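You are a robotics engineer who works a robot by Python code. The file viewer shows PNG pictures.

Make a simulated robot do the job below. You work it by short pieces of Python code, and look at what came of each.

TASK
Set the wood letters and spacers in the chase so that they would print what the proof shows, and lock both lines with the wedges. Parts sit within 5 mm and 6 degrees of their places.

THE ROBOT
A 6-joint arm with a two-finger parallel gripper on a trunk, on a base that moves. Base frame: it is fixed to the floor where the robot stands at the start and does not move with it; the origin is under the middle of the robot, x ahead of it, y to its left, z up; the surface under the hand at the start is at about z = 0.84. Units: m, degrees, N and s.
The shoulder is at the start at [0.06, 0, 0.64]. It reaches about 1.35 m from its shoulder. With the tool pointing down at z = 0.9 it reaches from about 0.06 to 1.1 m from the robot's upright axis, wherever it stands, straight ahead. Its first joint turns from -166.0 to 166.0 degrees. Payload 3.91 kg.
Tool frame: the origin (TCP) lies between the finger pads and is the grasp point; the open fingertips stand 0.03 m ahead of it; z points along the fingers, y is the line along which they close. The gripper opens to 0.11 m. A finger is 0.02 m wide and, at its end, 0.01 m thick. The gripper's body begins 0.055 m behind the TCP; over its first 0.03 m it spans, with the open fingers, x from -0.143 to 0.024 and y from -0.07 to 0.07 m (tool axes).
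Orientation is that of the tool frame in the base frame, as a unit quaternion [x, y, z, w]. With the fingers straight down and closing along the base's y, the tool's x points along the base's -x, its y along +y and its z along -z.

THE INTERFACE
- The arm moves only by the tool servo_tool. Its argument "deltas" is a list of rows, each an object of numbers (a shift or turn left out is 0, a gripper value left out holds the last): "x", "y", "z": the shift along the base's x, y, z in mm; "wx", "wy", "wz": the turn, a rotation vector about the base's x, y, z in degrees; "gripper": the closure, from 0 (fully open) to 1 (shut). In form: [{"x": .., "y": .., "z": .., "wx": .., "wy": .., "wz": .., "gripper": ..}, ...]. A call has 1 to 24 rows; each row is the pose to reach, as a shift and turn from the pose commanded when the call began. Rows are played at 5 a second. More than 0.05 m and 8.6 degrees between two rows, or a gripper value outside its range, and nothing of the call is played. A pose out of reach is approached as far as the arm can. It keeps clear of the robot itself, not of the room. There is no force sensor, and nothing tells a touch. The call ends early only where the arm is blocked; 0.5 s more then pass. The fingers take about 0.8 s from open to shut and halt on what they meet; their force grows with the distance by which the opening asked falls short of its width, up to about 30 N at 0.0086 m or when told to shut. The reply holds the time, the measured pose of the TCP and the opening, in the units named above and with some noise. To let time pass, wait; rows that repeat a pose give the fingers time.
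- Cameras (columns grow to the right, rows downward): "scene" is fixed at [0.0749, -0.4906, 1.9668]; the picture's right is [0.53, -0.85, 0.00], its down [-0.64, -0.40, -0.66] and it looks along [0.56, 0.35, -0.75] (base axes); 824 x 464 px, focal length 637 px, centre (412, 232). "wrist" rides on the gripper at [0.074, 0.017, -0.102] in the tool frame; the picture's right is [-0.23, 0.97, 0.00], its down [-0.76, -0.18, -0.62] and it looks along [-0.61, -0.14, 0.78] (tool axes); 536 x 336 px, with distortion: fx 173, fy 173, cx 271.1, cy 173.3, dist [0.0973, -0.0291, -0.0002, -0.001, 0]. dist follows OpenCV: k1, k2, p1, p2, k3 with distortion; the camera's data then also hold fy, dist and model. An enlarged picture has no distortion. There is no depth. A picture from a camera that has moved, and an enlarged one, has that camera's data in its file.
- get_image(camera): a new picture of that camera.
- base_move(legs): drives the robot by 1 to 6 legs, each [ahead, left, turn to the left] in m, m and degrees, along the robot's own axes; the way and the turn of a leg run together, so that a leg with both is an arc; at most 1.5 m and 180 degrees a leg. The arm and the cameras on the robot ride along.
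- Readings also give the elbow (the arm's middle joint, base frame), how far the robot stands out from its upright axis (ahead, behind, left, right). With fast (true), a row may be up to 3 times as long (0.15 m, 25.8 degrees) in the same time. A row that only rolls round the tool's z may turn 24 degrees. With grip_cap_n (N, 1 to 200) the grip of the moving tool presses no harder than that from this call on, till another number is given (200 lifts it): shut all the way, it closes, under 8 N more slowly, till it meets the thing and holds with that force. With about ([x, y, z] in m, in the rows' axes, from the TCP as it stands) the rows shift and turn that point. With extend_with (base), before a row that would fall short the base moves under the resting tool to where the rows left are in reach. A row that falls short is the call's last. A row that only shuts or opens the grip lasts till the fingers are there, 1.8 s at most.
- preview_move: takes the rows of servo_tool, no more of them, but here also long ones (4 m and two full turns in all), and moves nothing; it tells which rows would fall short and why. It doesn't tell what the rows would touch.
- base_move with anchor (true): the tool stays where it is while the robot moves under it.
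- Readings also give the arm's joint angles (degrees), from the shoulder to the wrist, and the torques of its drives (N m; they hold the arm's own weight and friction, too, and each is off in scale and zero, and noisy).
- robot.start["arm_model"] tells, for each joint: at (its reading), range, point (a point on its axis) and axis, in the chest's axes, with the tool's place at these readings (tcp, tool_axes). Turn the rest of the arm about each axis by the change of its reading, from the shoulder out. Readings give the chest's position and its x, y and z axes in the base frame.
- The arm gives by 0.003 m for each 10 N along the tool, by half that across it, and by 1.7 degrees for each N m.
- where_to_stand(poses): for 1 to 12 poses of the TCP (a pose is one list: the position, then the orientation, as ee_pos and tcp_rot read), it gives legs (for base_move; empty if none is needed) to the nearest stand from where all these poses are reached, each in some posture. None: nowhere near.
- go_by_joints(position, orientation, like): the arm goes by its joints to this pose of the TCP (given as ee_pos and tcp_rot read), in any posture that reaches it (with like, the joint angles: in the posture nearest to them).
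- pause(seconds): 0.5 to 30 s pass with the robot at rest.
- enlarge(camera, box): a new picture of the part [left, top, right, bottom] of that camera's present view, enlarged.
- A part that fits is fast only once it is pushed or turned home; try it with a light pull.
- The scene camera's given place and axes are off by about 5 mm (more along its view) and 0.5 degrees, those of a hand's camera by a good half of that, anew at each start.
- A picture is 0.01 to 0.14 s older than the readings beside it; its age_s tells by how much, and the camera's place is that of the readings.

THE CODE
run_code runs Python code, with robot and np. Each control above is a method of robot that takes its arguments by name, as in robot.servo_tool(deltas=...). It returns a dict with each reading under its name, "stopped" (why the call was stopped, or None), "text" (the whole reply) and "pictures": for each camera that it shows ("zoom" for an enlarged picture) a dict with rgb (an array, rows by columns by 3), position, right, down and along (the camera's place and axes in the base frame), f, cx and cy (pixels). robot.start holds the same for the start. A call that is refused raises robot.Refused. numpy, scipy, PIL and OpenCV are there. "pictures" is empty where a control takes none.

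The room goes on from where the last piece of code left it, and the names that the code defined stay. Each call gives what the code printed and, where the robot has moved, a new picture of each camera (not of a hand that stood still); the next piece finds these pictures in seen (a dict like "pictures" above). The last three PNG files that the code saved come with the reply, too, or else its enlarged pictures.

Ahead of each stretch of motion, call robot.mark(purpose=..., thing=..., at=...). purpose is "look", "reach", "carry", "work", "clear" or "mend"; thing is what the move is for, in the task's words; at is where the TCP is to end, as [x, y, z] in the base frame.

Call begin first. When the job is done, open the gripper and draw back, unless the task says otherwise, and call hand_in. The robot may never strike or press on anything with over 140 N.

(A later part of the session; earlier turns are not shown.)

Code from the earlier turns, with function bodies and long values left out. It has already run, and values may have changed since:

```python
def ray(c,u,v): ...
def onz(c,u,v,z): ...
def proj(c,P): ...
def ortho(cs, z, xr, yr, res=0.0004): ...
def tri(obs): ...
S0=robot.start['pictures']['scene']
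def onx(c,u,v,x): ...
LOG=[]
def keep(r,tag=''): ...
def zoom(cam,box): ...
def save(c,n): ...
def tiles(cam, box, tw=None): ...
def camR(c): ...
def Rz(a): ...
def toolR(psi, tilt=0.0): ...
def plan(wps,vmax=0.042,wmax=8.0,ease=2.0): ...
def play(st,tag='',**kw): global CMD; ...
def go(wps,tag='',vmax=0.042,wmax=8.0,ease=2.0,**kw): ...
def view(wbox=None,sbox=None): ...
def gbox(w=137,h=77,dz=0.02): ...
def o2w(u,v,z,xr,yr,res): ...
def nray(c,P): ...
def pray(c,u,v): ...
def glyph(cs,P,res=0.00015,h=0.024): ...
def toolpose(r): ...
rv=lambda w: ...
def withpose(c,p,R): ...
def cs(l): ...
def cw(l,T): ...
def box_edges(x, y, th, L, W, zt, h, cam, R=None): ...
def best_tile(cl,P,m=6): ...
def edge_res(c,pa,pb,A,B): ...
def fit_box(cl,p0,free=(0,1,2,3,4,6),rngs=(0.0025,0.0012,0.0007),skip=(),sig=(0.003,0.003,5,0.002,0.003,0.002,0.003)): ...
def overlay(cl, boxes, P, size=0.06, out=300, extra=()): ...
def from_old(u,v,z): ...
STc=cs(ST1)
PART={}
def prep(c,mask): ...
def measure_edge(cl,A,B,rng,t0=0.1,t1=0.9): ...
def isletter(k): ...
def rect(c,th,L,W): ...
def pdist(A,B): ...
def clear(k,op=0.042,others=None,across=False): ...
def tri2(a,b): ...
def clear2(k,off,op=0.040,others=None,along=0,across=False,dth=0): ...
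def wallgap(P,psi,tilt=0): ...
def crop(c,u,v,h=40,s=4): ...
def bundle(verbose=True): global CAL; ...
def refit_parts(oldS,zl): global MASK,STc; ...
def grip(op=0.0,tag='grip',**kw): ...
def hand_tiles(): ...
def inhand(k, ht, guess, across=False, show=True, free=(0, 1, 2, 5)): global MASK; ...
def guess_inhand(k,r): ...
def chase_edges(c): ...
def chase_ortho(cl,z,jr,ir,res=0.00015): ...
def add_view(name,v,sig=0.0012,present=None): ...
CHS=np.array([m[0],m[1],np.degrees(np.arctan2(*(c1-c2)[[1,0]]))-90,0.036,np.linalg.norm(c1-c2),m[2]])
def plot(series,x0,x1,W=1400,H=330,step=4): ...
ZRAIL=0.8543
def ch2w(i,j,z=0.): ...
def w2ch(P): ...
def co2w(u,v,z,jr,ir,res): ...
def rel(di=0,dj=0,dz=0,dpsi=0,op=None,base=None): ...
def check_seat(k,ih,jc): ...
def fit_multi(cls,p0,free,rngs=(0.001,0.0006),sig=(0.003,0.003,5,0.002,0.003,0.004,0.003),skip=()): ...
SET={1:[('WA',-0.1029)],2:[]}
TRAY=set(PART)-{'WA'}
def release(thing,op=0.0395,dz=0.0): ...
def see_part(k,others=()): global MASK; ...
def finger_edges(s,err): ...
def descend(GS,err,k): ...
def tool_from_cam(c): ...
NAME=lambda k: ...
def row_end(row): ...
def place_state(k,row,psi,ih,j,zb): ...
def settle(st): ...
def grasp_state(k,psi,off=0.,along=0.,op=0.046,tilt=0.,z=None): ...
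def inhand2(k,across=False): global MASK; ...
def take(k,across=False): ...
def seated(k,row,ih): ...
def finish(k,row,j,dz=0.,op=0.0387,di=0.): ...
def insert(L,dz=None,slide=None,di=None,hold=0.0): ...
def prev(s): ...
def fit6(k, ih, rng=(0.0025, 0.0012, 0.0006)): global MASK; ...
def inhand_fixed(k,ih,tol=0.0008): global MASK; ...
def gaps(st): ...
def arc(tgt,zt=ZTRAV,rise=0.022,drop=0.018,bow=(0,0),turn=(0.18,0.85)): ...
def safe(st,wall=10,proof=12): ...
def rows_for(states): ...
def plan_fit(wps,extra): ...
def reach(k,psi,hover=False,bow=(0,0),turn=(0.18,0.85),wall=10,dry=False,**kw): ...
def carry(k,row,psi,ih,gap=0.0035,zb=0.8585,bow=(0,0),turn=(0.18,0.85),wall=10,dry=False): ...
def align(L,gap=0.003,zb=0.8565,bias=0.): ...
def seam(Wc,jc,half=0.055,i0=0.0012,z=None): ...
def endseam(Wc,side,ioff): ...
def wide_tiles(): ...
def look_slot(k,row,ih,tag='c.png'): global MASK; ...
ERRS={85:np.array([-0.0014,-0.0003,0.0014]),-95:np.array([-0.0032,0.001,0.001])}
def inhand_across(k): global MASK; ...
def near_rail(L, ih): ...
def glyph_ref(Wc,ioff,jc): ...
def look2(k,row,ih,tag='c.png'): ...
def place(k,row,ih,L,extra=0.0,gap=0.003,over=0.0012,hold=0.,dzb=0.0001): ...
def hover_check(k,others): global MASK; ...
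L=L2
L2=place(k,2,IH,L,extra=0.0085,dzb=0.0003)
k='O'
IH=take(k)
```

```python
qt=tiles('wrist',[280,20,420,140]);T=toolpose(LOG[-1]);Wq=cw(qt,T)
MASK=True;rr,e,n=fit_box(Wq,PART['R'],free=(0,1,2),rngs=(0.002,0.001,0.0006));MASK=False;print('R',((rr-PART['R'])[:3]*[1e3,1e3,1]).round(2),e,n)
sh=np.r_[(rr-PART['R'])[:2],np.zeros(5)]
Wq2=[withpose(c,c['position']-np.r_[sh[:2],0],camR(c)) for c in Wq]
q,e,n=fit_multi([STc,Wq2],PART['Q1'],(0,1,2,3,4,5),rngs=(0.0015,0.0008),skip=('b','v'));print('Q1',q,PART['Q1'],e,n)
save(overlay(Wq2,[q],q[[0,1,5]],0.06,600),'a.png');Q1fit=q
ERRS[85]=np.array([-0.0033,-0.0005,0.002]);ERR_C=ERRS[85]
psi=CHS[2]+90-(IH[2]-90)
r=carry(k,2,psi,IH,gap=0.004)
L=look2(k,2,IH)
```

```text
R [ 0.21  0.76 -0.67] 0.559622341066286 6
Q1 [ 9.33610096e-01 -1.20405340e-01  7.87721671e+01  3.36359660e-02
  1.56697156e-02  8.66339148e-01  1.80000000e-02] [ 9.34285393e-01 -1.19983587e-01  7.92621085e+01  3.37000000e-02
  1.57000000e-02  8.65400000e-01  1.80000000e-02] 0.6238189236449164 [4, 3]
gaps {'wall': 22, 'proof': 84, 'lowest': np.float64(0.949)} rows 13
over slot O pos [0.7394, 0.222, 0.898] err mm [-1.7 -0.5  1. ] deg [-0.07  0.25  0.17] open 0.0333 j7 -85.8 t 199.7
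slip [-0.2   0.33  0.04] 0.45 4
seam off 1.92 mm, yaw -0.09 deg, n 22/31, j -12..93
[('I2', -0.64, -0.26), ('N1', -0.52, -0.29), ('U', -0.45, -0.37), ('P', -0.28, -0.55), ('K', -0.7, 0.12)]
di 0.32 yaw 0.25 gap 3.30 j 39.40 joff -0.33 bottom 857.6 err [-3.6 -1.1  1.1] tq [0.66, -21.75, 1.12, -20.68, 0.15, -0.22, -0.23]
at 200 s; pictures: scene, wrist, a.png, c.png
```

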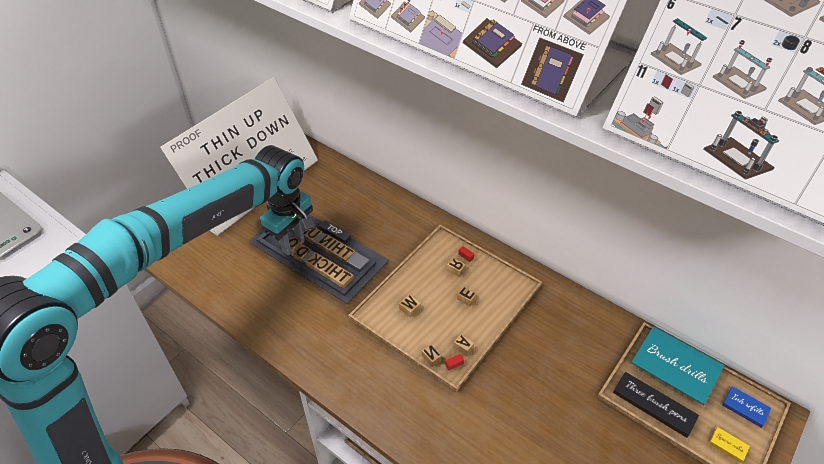

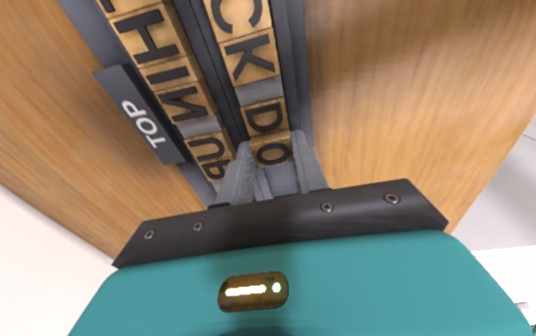

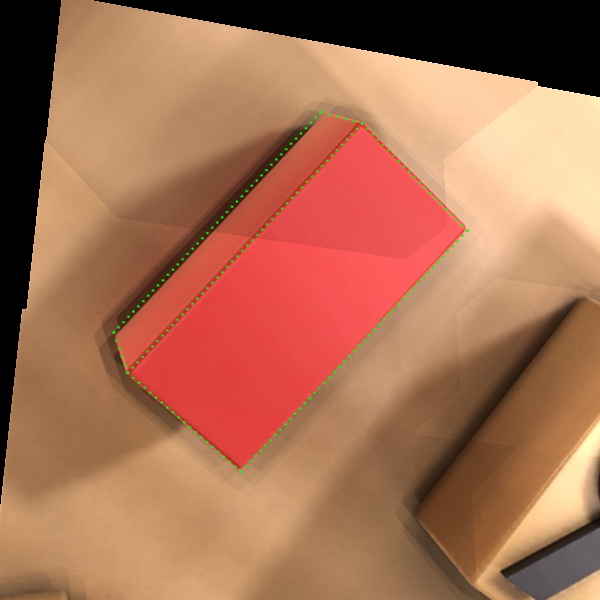

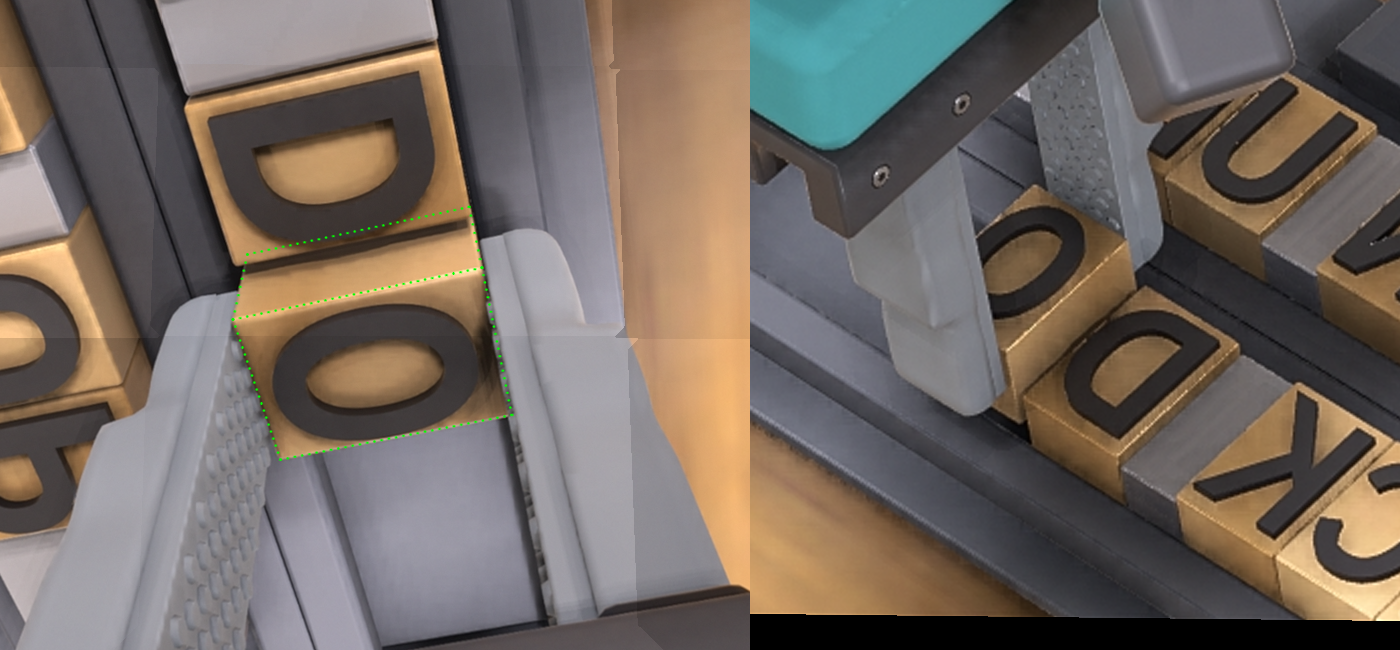

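```python
L['di']=0.00015
L2=place(k,2,IH,L,dzb=-0.0002)
```

```text
insert pos [0.7397, 0.2189, 0.8883] err mm [-1.2  0.9  2.2] deg [-0.07  0.25  0.09] open 0.0333 j7 -86.1 t 201.1
slip [-0.2   0.35  0.23] 0.92 4
seam off 2.45 mm, yaw -0.20 deg, n 21/22, j -15..90
[('N1', -0.87, -0.5), ('U', -0.66, -0.83), ('P', 0.34, -1.01), ('K', -0.66, -0.23), ('D', -0.33, -0.45)]
di 0.30 yaw 0.24 gap 0.85 j 36.95 joff -0.83 bottom 847.3 err [-3.6  0.9  1.6] tq [1.5, -21.48, 1.03, -20.38, 0.04, -0.13, -0.25]
at 201 s; pictures: scene, wrist, c.png
```

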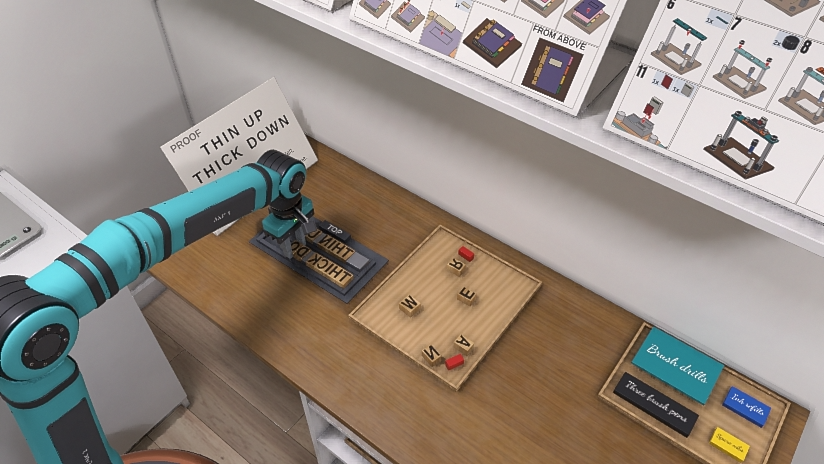

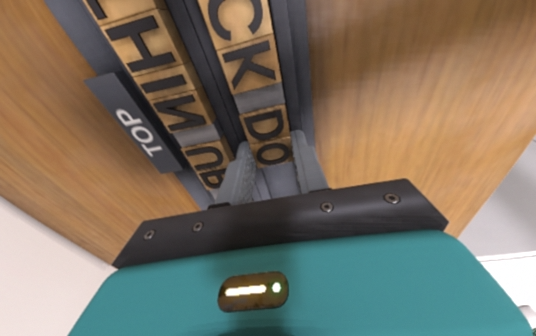

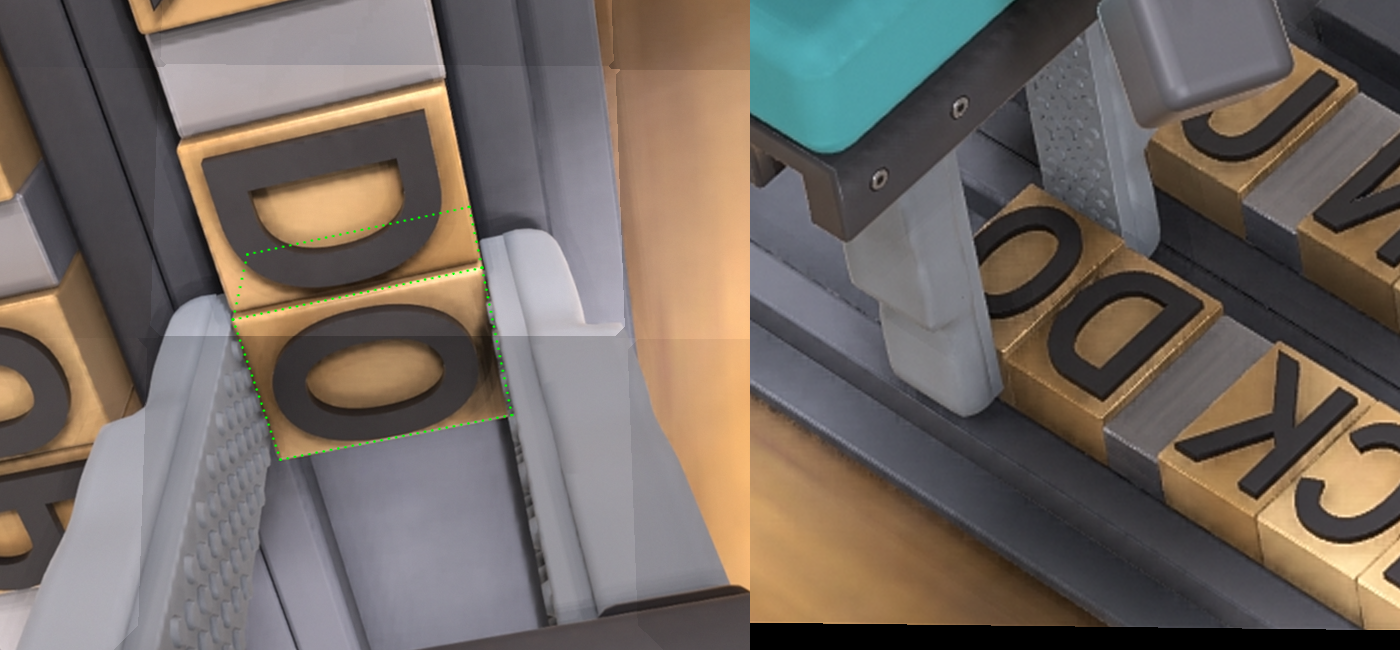

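```python
finish('O',2,0.0363,op=0.0395)
k='W';print(PART[k][2],clear2(k,0,0.046,TRAY));GS=reach(k,PART[k][2]-90)
IH=take(k)
assert abs(IH[2]-90)<1.2 and 0.032<LOG[-1]['opening']<0.0345
ERR_C=np.array([-0.0030,0.0005,0.0015])
psi=CHS[2]-90-(IH[2]-90)
r=carry(k,2,psi,IH,gap=0.004)
L=look2(k,2,IH)
```

```text
release O pos [0.7398, 0.2173, 0.8874] err mm [-1.1 -0.7  1.3] deg [0.01 0.32 0.09] open 0.0389 j7 -86.1 t 201.7
77.57335567212903 [(111.1, 'E'), (74.2, 'N2')]
gaps {'wall': 130, 'proof': 89, 'lowest': np.float64(0.939)} rows 18
down W pos [0.7442, -0.0859, 0.8888] err mm [-1.3  0.9  2.1] deg [0.02 0.23 0.14] open 0.046 j7 -13.9 t 206.4
grip W pos [0.7452, -0.0858, 0.8894] err mm [-0.3  1.   2.7] deg [-0.1   0.13  0.14] open 0.0331 j7 -13.7 t 207.5
tq [-0.39, -27.7, 0.77, -20.47, 0.16, -0.45, -0.14]
in hand W [ -0.37   0.1  -21.18] yaw 89.83 0.9 6 guess [ -0.6   0.  -21.3] 90.0
gaps {'wall': 129, 'proof': 121, 'lowest': np.float64(0.95)} rows 15
over slot W pos [0.741, 0.2525, 0.9006] err mm [-1.8  1.8  2.4] deg [0.17 0.16 0.22] open 0.0331 j7 96.8 t 211.3
slip [0.16 0.37 0.07] 1.47 4
seam off 1.38 mm, yaw -0.25 deg, n 17/17, j 75..123
[('U', -0.24, 1.02), ('P', -0.39, 1.09)]
end seam [-0.39 -0.38]
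di 0.17 yaw 0.39 gap 4.61 j 68.91 joff 1.02 bottom 859.6 err [-3.1  1.1  2.6] tq [0.74, -21.68, 0.72, -20.56, -0.03, -0.2, -0.24]
at 211 s; pictures: scene, wrist, b.png, c.png
```

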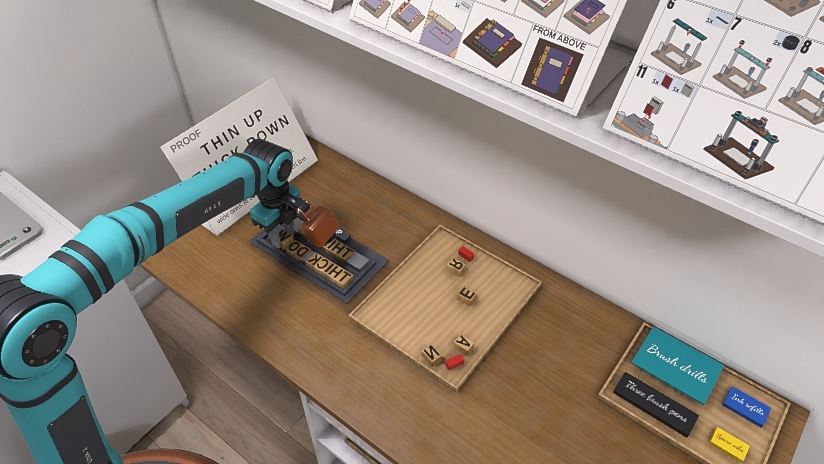

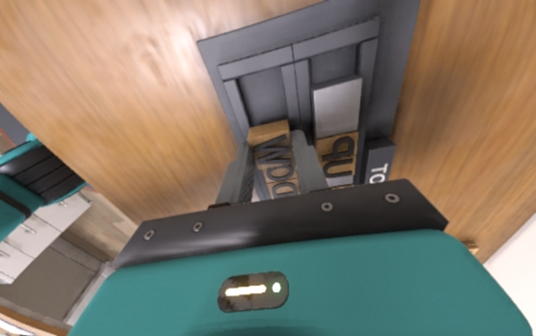

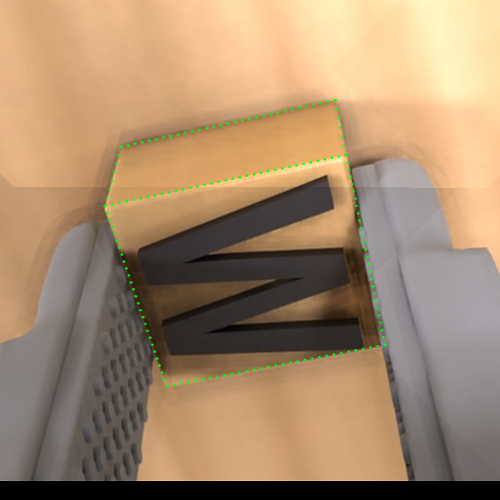

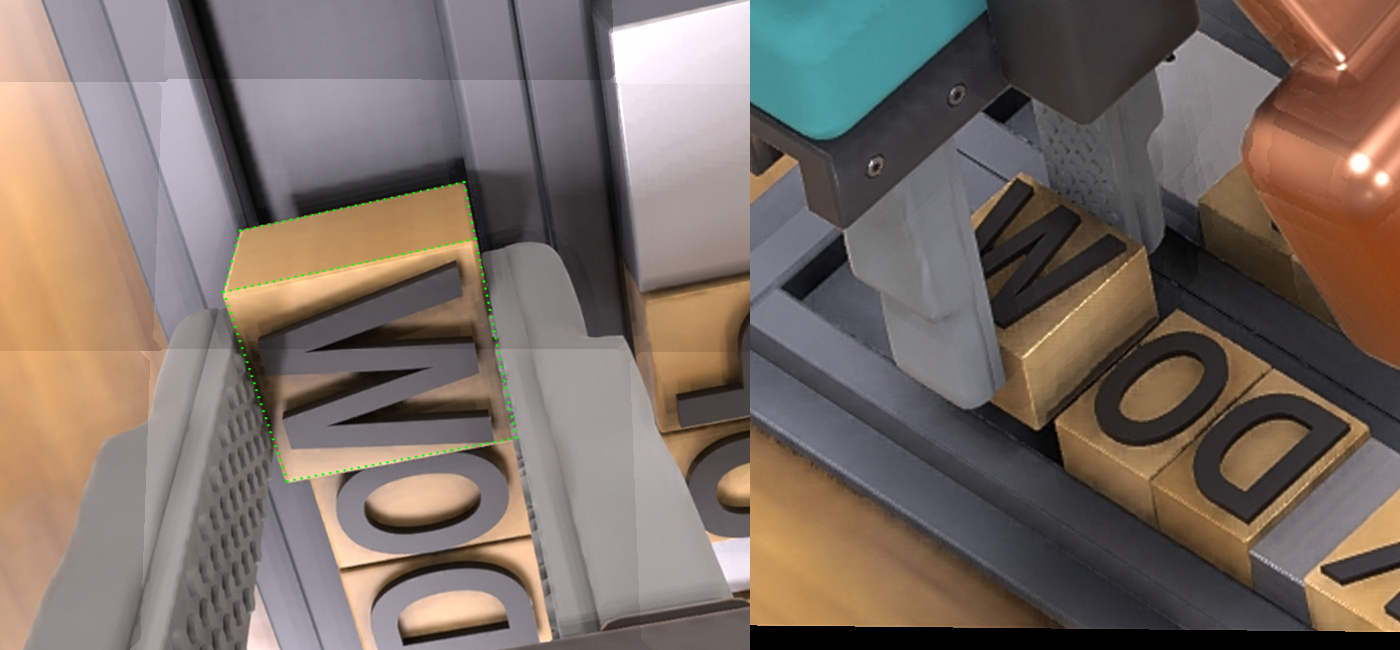

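```python
L['di']=0.0001;L['yaw']=0.41
L2=place(k,2,IH,L,dzb=0.0002)
```

```text
insert pos [0.7414, 0.246, 0.8873] err mm [-1.1  1.1  1.5] deg [ 0.17  0.16 -0.02] open 0.0331 j7 96.9 t 212.6
slip [ 0.2   0.35 -0.2 ] 1.52 4
seam off 2.13 mm, yaw -0.13 deg, n 15/18, j 76..118
[('U', -0.37, 1.47), ('P', -0.39, 1.43)]
end seam [-0.07 -0.05]
di -0.02 yaw -0.29 gap -1.68 j 62.62 joff 1.43 bottom 846.2 err [-3.   0.6  1.6] tq [1.86, -22.48, 1.13, -20.28, -0.25, -0.01, -0.16]
at 213 s; pictures: scene, wrist, c.png
```

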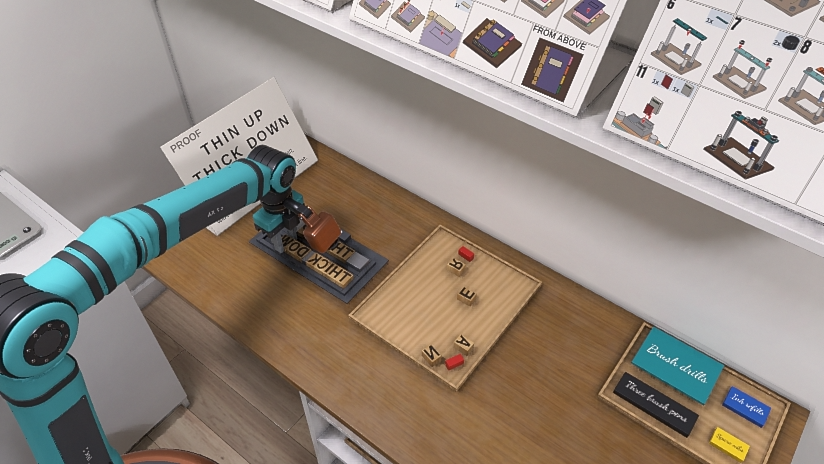

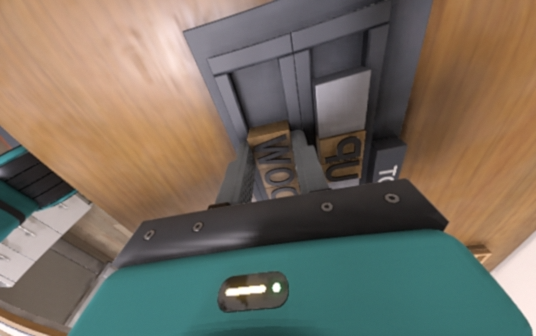

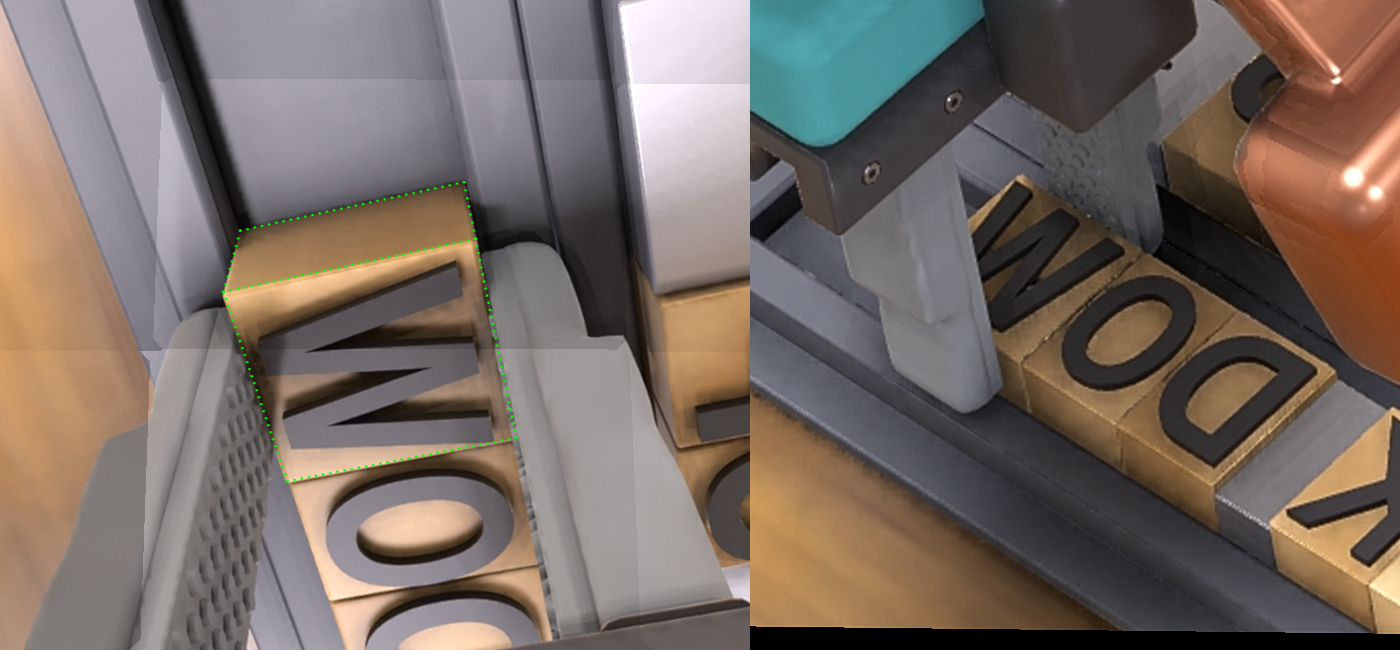

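```python
finish('W',2,0.0641,op=0.0395)
k='N2';print(PART[k][2],clear2(k,0.0045,0.044,TRAY,0.001));GS=reach(k,PART[k][2]-90,off=0.0045,along=0.001,op=0.044)
IH=take(k)
```

```text
release W pos [0.7409, 0.2457, 0.8869] err mm [-1.6  0.8  1.1] deg [ 0.25  0.23 -0.02] open 0.041 j7 96.9 t 213.4
69.1696780818595 [(52.0, 'Q2'), (6.3, 'Q2')]
gaps {'wall': 184, 'proof': 126, 'lowest': np.float64(0.939)} rows 17
down N2 pos [0.6613, -0.1844, 0.8879] err mm [-0.  -0.4  1.2] deg [ 0.06  0.34 -0.26] open 0.0435 j7 -15.8 t 217.3
grip N2 pos [0.6618, -0.1847, 0.8877] err mm [ 0.5 -0.7  1. ] deg [ 0.06  0.34 -0.15] open 0.0331 j7 -15.8 t 218.8
tq [-0.65, -26.03, 1.03, -19.72, 0.27, -0.11, -0.17]
in hand N2 [  3.79   0.1  -20.25] yaw 89.71 1.4 6 guess [  2.6  -0.3 -20.5] 90.0
at 219 s; pictures: scene, wrist, b.png
```

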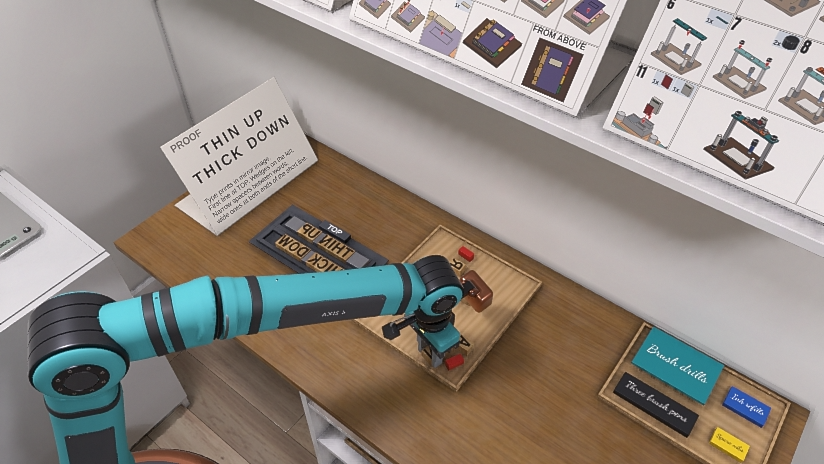

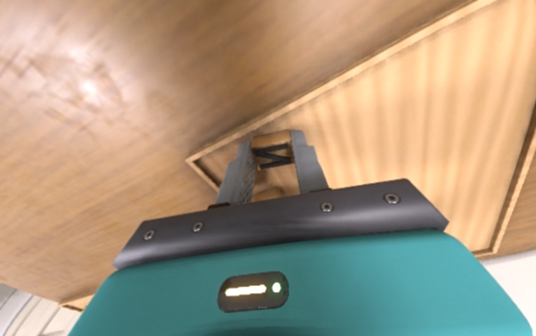

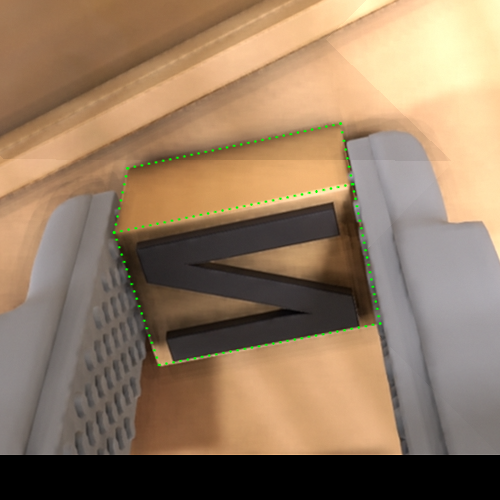

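```python
_gr=glyph_ref
def glyph_ref(Wc,ioff,jc): return [] if jc>0.06 else _gr(Wc,ioff,jc)
psi=CHS[2]-90-(IH[2]-90)
r=carry(k,2,psi,IH,gap=0.0035)
L=look2(k,2,IH)
```

```text
gaps {'wall': 186, 'proof': 93, 'lowest': np.float64(0.949)} rows 16
over slot N2 pos [0.7447, 0.2837, 0.8991] err mm [-0.5  1.6  1.8] deg [0.08 0.08 0.1 ] open 0.0331 j7 99.6 t 223.2
slip [ 0.67  0.28 -0.34] 1.28 4
seam off 3.41 mm, yaw 0.61 deg, n 9/10, j 103..130
[]
end seam [0.87 0.92]
di 0.54 yaw -0.56 gap 3.83 j 95.93 joff 0.90 bottom 858.4 err [-3.5  0.8  1.4] tq [0.18, -22.17, 0.81, -21.23, 0.04, -0.08, -0.22]
at 223 s; pictures: scene, wrist, c.png
```

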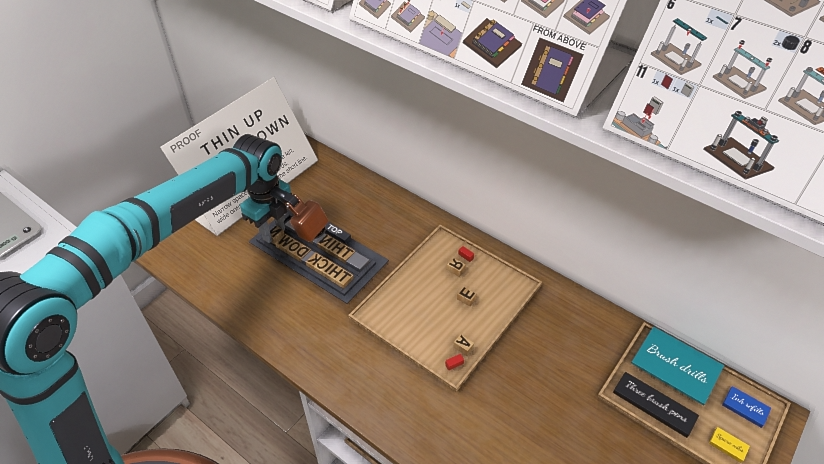

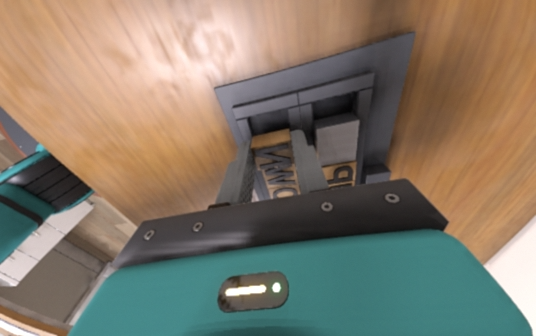

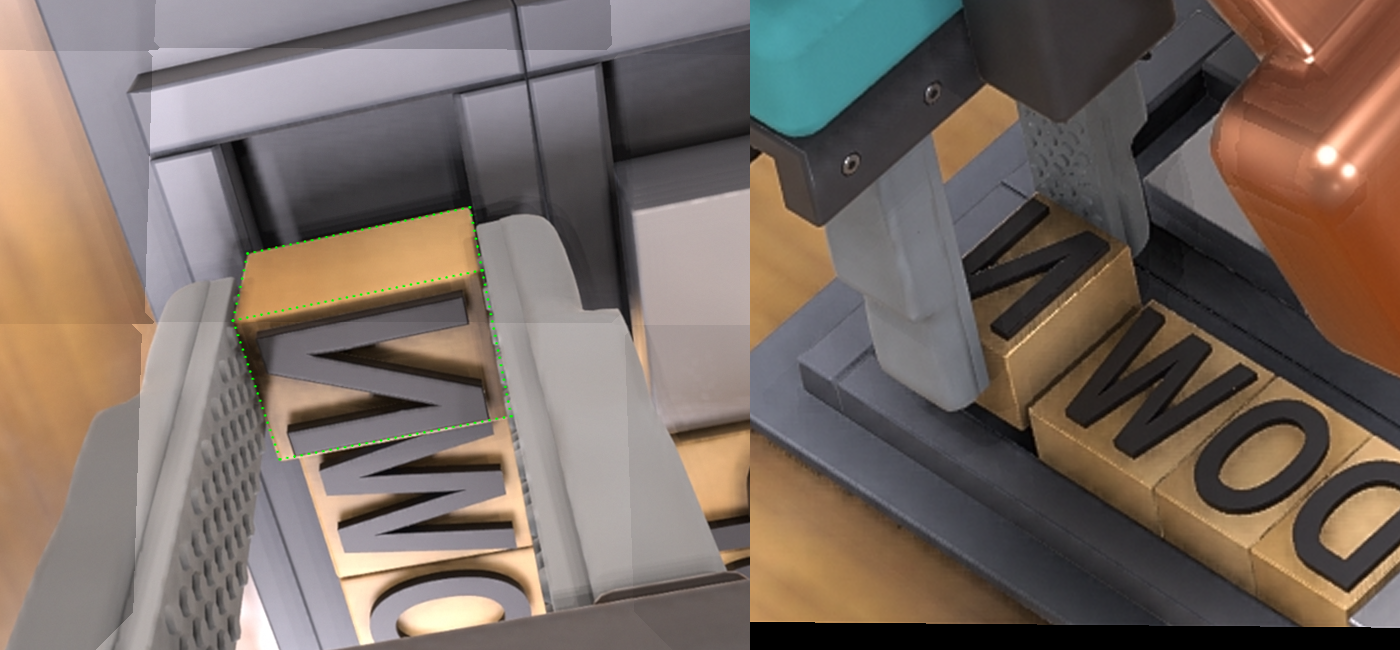

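```python
_seam=seam
def seam(Wc,jc,half=0.055,i0=0.0018,z=None):
    if jc<0.075: return _seam(Wc,jc,half,i0,z)
    r=_seam(Wc,0.116,0.02,i0,z)
    return None if r is None else (r[0]+np.radians(0.15)*(jc-0.116),-0.15)
L=look2(k,2,IH,None)
L2=place(k,2,IH,L,dzb=0.0002)
```

```text
slip [0.67 0.33 0.01] 0.92 4
seam off 3.20 mm, yaw 0.61 deg, n 9/10, j 103..130
[]
end seam [0.87 0.92]
di 0.28 yaw 0.21 gap 3.82 j 95.92 joff 0.90 bottom 858.4 err [-3.2  0.8  1.4] tq [0.18, -22.17, 0.81, -21.23, 0.04, -0.08, -0.22]
insert pos [0.745, 0.2777, 0.8868] err mm [-0.1  0.6  0.7] deg [0.17 0.16 0.1 ] open 0.0331 j7 99.1 t 224.6
slip [ 0.61  0.35 -0.29] 0.65 4
seam off 2.52 mm, yaw 0.08 deg, n 9/11, j 106..130
[]
end seam [-0.07 -0.07]
di -0.26 yaw 0.22 gap -0.39 j 91.71 joff -0.07 bottom 846.3 err [-2.9  1.6  0.5] tq [1.99, -21.99, 0.99, -20.79, -0.51, -0.2, -0.19]
at 225 s; pictures: scene, wrist, c.png
```

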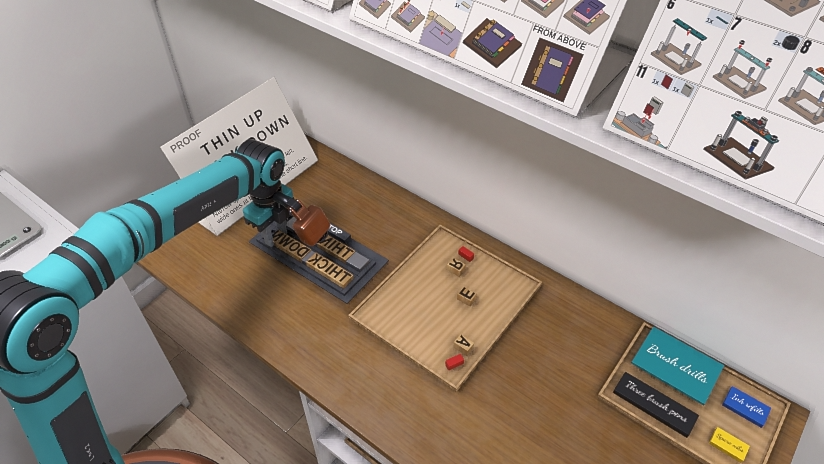

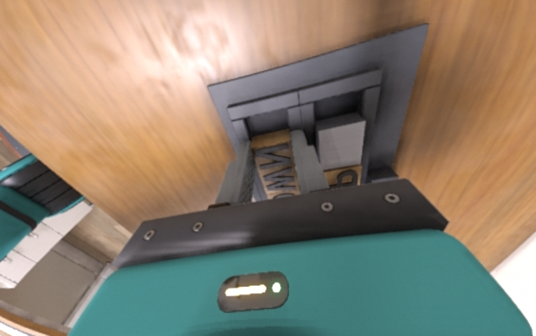

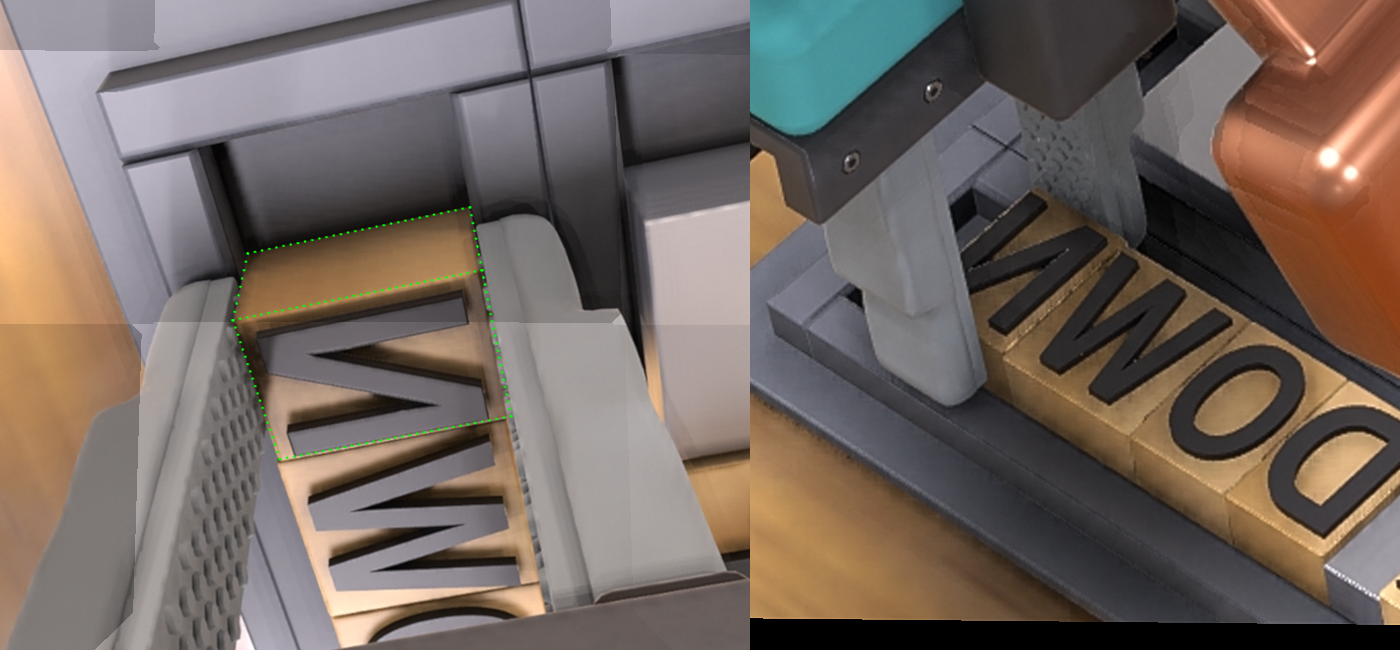

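```python
PART['Q1']=np.array([0.9336,-0.1204,78.9,0.0337,0.0157,0.8663,0.019])
k='Q2';Sq=withpose(S0,*CAL['S']);p=PART['Q2'];P=onz(Sq,*proj(Sq,p[[0,1,5]]),0.8663);p=np.array([P[0],P[1],p[2],0.0337,0.0157,0.8663,0.019])
cur=cs(tiles('scene',[420,330,490,385]));PART['Q2'],e,n=fit_box(cur,p,free=(0,1,2),rngs=(0.001,0.0006),skip=('b','v'));print(p,PART['Q2'],e,n)
k='Q1';ps=PART[k][2]-270
kw=dict(tilt=12,z=0.8883,op=0.045,off=-0.0045)
print(reach(k,ps,dry=True,**kw),prev(grasp_state(k,ps,**kw)),clear2(k,-0.0045,0.045,TRAY),grasp_state(k,ps,**kw))
assert 'every row' in prev(grasp_state(k,ps,**kw))
finish('N2',2,0.0918,op=0.0395)
GS=reach(k,ps,**kw)
r=grip(0,'grip '+k,grip_cap_n=25);TRAY.discard(k);print(r['joint torques']);IH=inhand2(k)
```

```text
[ 6.74886160e-01 -2.32932866e-01 -3.18022925e+01  3.37000000e-02
  1.57000000e-02  8.66300000e-01  1.90000000e-02] [ 6.74857369e-01 -2.32982615e-01 -3.18269136e+01  3.37000000e-02
  1.57000000e-02  8.66300000e-01  1.90000000e-02] 0.6636435107381417 4
({'wall': 17, 'proof': 99, 'lowest': np.float64(0.91)}, 18, {}) every row is in reach [(31.8, 'R'), (25.7, 'R')] [ 9.33395150e-01 -1.20765522e-01  8.86144428e-01 -1.91100000e+02
  1.20000000e+01  4.50000000e-02]
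release N2 pos [0.7456, 0.277, 0.8873] err mm [ 0.5 -0.1  1.2] deg [0.09 0.24 0.1 ] open 0.0392 j7 99.1 t 225.2
gaps {'wall': 17, 'proof': 99, 'lowest': np.float64(0.91)} rows 18
down Q1 pos [0.9324, -0.1202, 0.8879] err mm [-1.   0.6  1.8] deg [ 0.15  0.11 -0.08] open 0.0451 j7 167.0 t 230.1
grip Q1 pos [0.9331, -0.1208, 0.8887] err mm [-0.3 -0.   2.6] deg [ 0.27  0.09 -0.18] open 0.0332 j7 167.0 t 231.2
[0.7, -38.46, 0.75, -21.78, 0.19, -0.25, -0.22]
in hand Q1 [ -1.73   0.1  -21.44] yaw 90.34 0.3 3 guess [ -0.4  -0.8 -21.5] 90.0
at 231 s; pictures: scene, wrist, b.png
```

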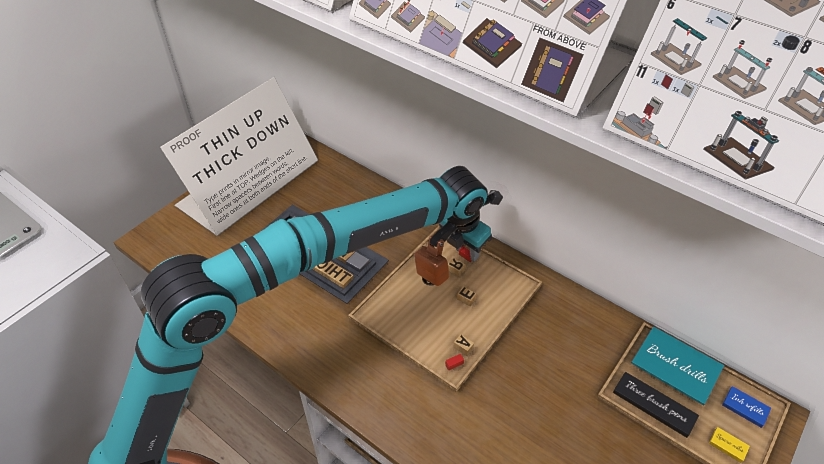

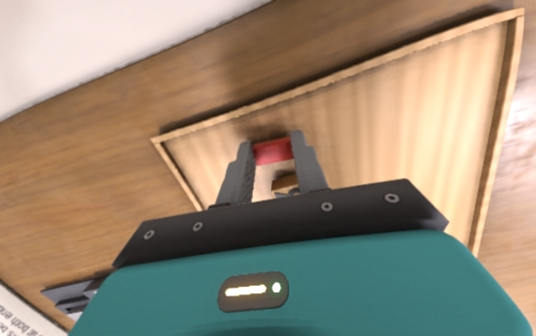

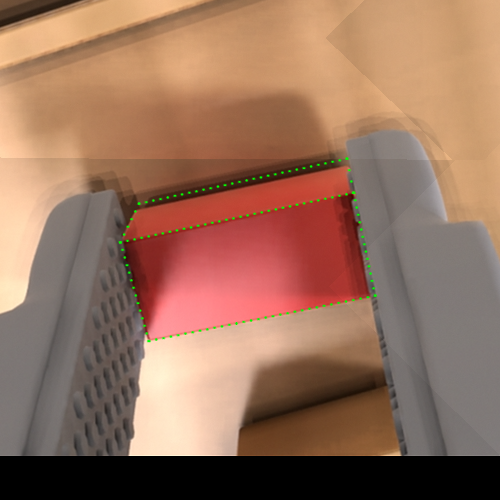

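```python
ERR_C=np.array([-0.0028,0.0008,0.0017])
psi=CHS[2]-90-(IH[2]-90)
r=carry(k,1,psi,IH,gap=0.0024)
def seam(Wc,jc,half=0.055,i0=0.0018,z=None):
    r=_seam(Wc,0.112,0.024,i0,z)
    return None if r is None else (r[0]+np.radians(0.15)*(jc-0.112),-0.15)
L=look2(k,1,IH)
```

```text
gaps {'wall': 17, 'proof': 107, 'lowest': np.float64(0.921)} rows 17
over slot Q1 pos [0.8003, 0.2914, 0.8989] err mm [-1.2  0.9  1.7] deg [ 0.29  0.42 -0.23] open 0.0332 j7 93.5 t 235.5
slip [ 0.22 -0.5  -0.32] 1.05 4
seam off 3.07 mm, yaw -0.12 deg, n 3/10, j 124..130
[]
end seam [-0.11  0.48]
di 1.59 yaw -0.11 gap 3.00 j 114.70 joff 0.18 bottom 858.8 err [-4.2  1.4  2. ] tq [0.69, -25.78, 0.99, -20.9, 0.22, -0.24, -0.21]
at 236 s; pictures: scene, wrist, c.png
```

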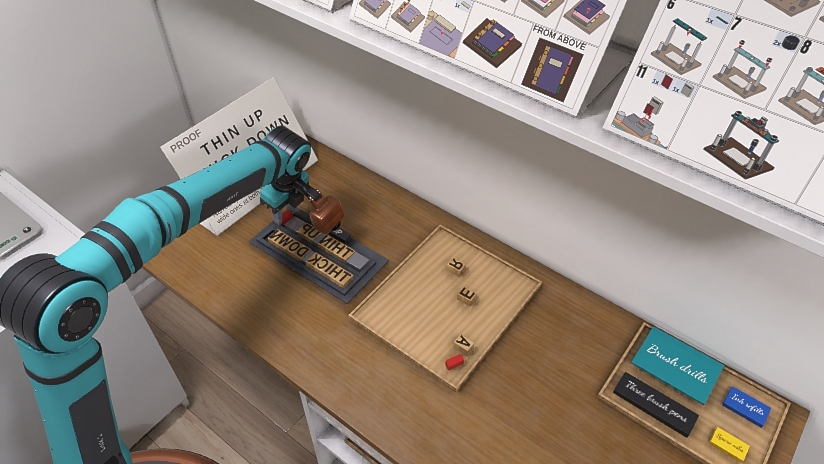

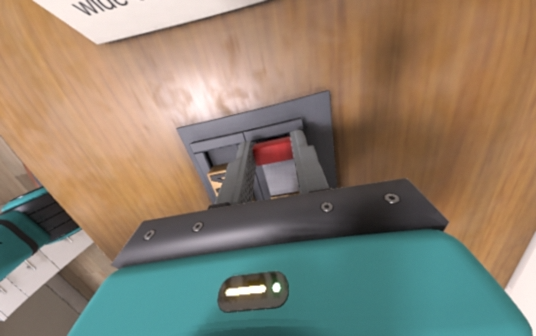

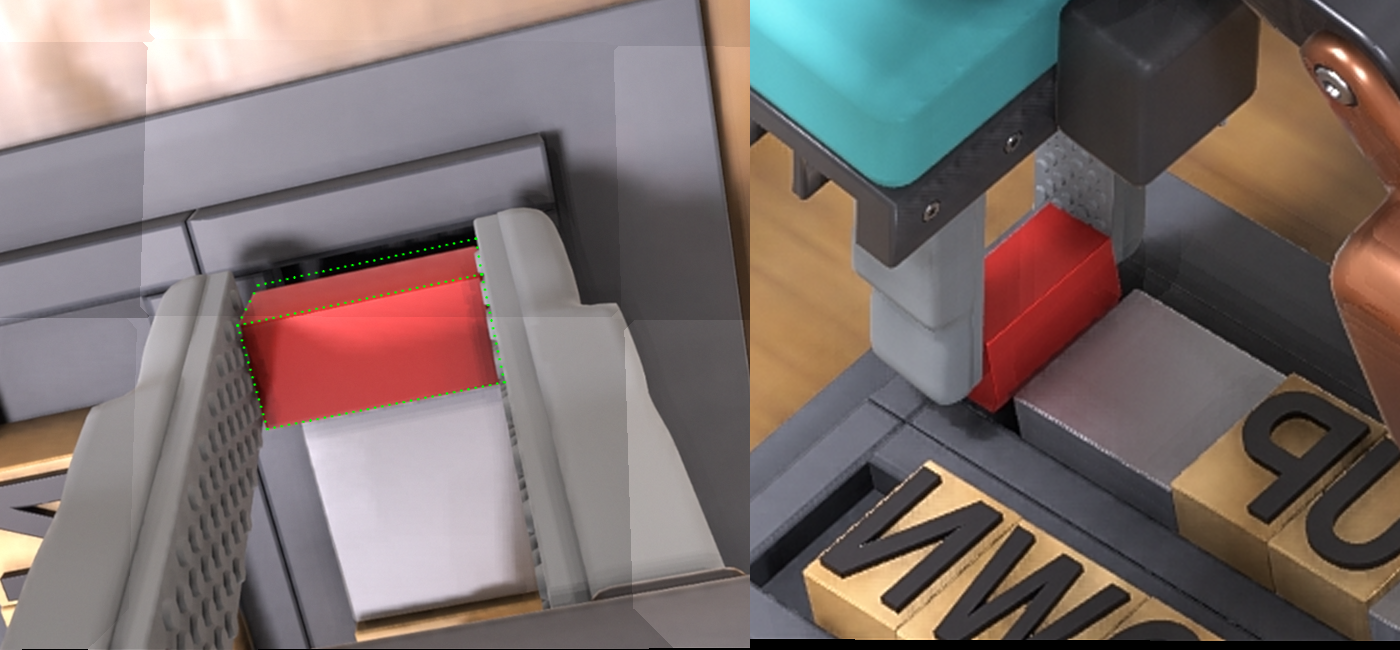

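```python
print(_seam(L['Wc'],0.075,0.02,0.0018),_seam(L['Wc'],0.129,0.004,0.0018))
def seam(Wc,jc,half=0.055,i0=0.0018,z=None):
    r=_seam(Wc,0.105,0.06,i0,z)
    return None if r is None else (r[0]-np.radians(r[1])*(jc-0.105),r[1])
L=look2(k,1,IH,None)
align(L,gap=0.0021);L=look2(k,1,IH)
save(chase_ortho(L['Wc'],ZRAIL,(0.06,0.16),(-0.015,0.07),0.0001),'a.png')
```

```text
seam off 2.85 mm, yaw -0.25 deg, n 12/13, j 58..90
seam: too few 2
(np.float64(0.002854693957202393), np.float64(-0.24723465707611217)) None
slip [ 0.22 -0.5  -0.32] 1.05 4
seam off 2.99 mm, yaw -0.28 deg, n 15/22, j 55..130
[]
end seam [-0.11  0.47]
di 1.55 yaw 0.02 gap 3.00 j 114.70 joff 0.18 bottom 858.8 err [-4.2  1.4  2. ] tq [0.69, -25.78, 0.99, -20.9, 0.22, -0.24, -0.21]
align pos [0.8014, 0.29, 0.8974] err mm [-1.6  0.5  2.5] deg [ 0.29  0.42 -0.23] open 0.0332 j7 93.3 t 236.4
slip [ 0.27 -0.16 -0.03] 1.1 4
seam off 1.95 mm, yaw -0.22 deg, n 13/21, j 58..130
[]
di -0.57 yaw 0.01 gap 2.17 j 113.87 joff 0.00 bottom 856.6 err [-3.6  1.5  2.1] tq [0.91, -26.07, 0.93, -20.79, 0.17, -0.24, -0.22]
at 236 s; pictures: scene, wrist, c.png, a.png
```

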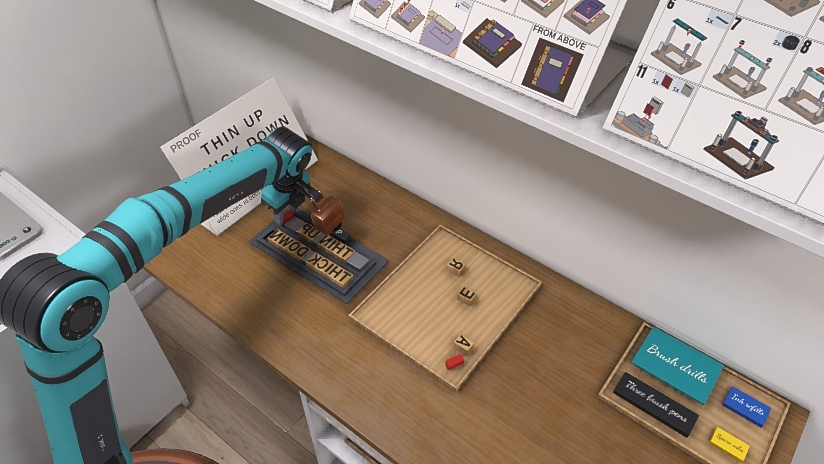

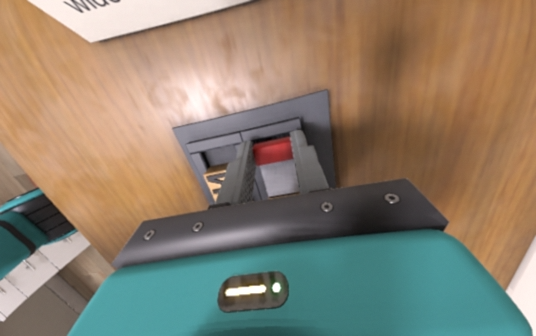

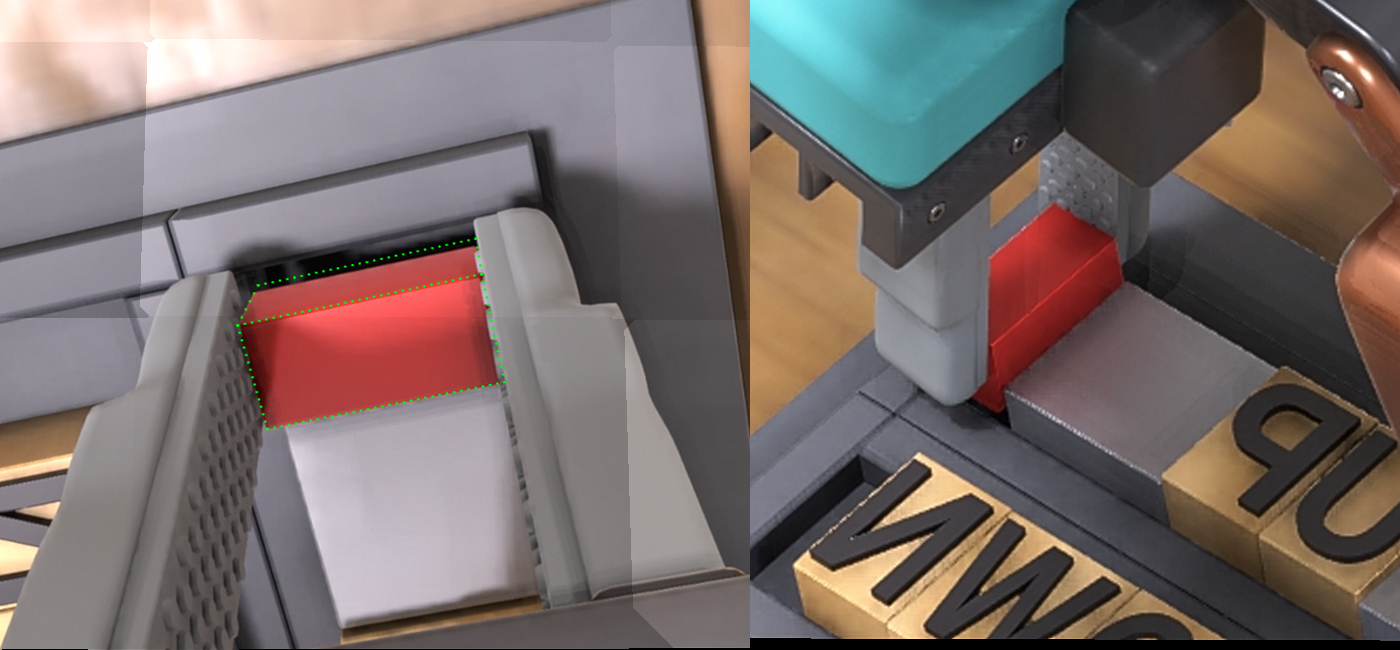

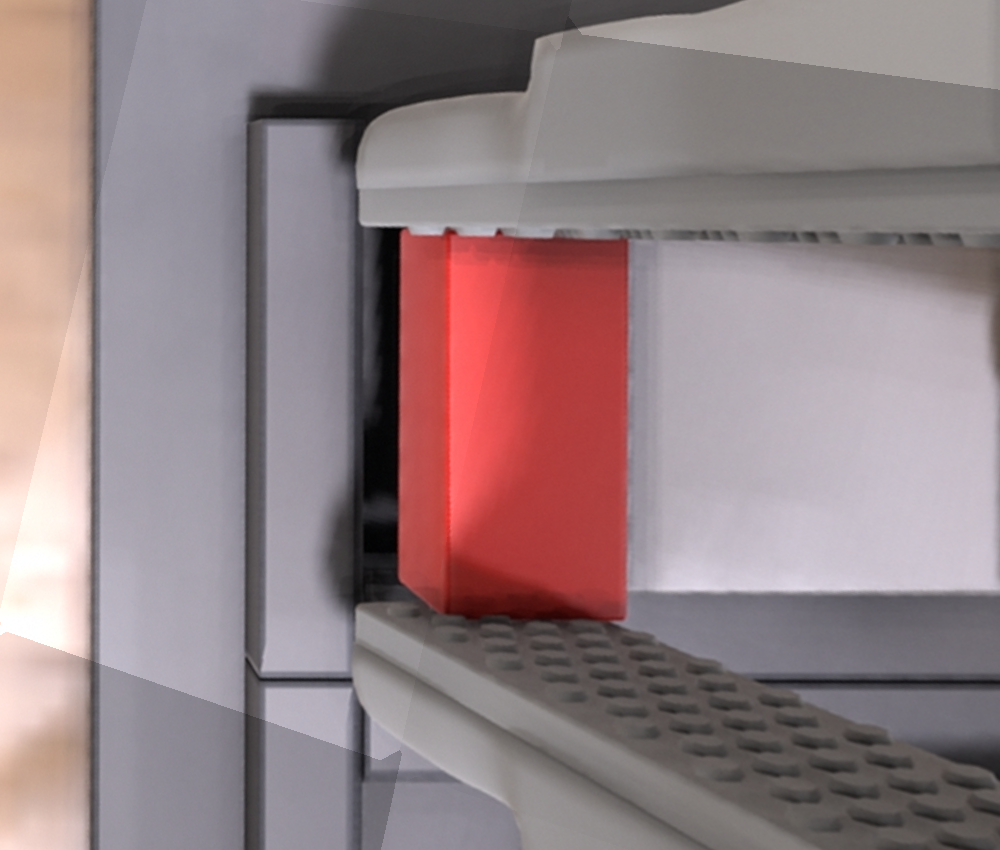

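```python
d=-0.00045
r=play([rel(d,0,-0.0003),rel(d,0,-0.0018),rel(d,-0.0002,-0.005),rel(d,-0.0003,-0.008),rel(d,-0.0003,-0.0097)],'insert')
L2=look2(k,1,IH)
```

```text
insert pos [0.8024, 0.2905, 0.8879] err mm [-0.1  1.3  2.7] deg [ 0.29  0.41 -0.07] open 0.0332 j7 93.0 t 237.7
slip [ 0.27 -0.14 -0.03] 1.16 4
seam off 3.27 mm, yaw -0.13 deg, n 9/17, j 64..130
[]
di -0.80 yaw 0.02 gap 1.92 j 113.62 joff 0.00 bottom 847.3 err [-2.9  1.5  2.5] tq [1.56, -25.84, 1.06, -19.89, 0.05, -0.3, -0.18]
at 238 s; pictures: scene, wrist, c.png
```

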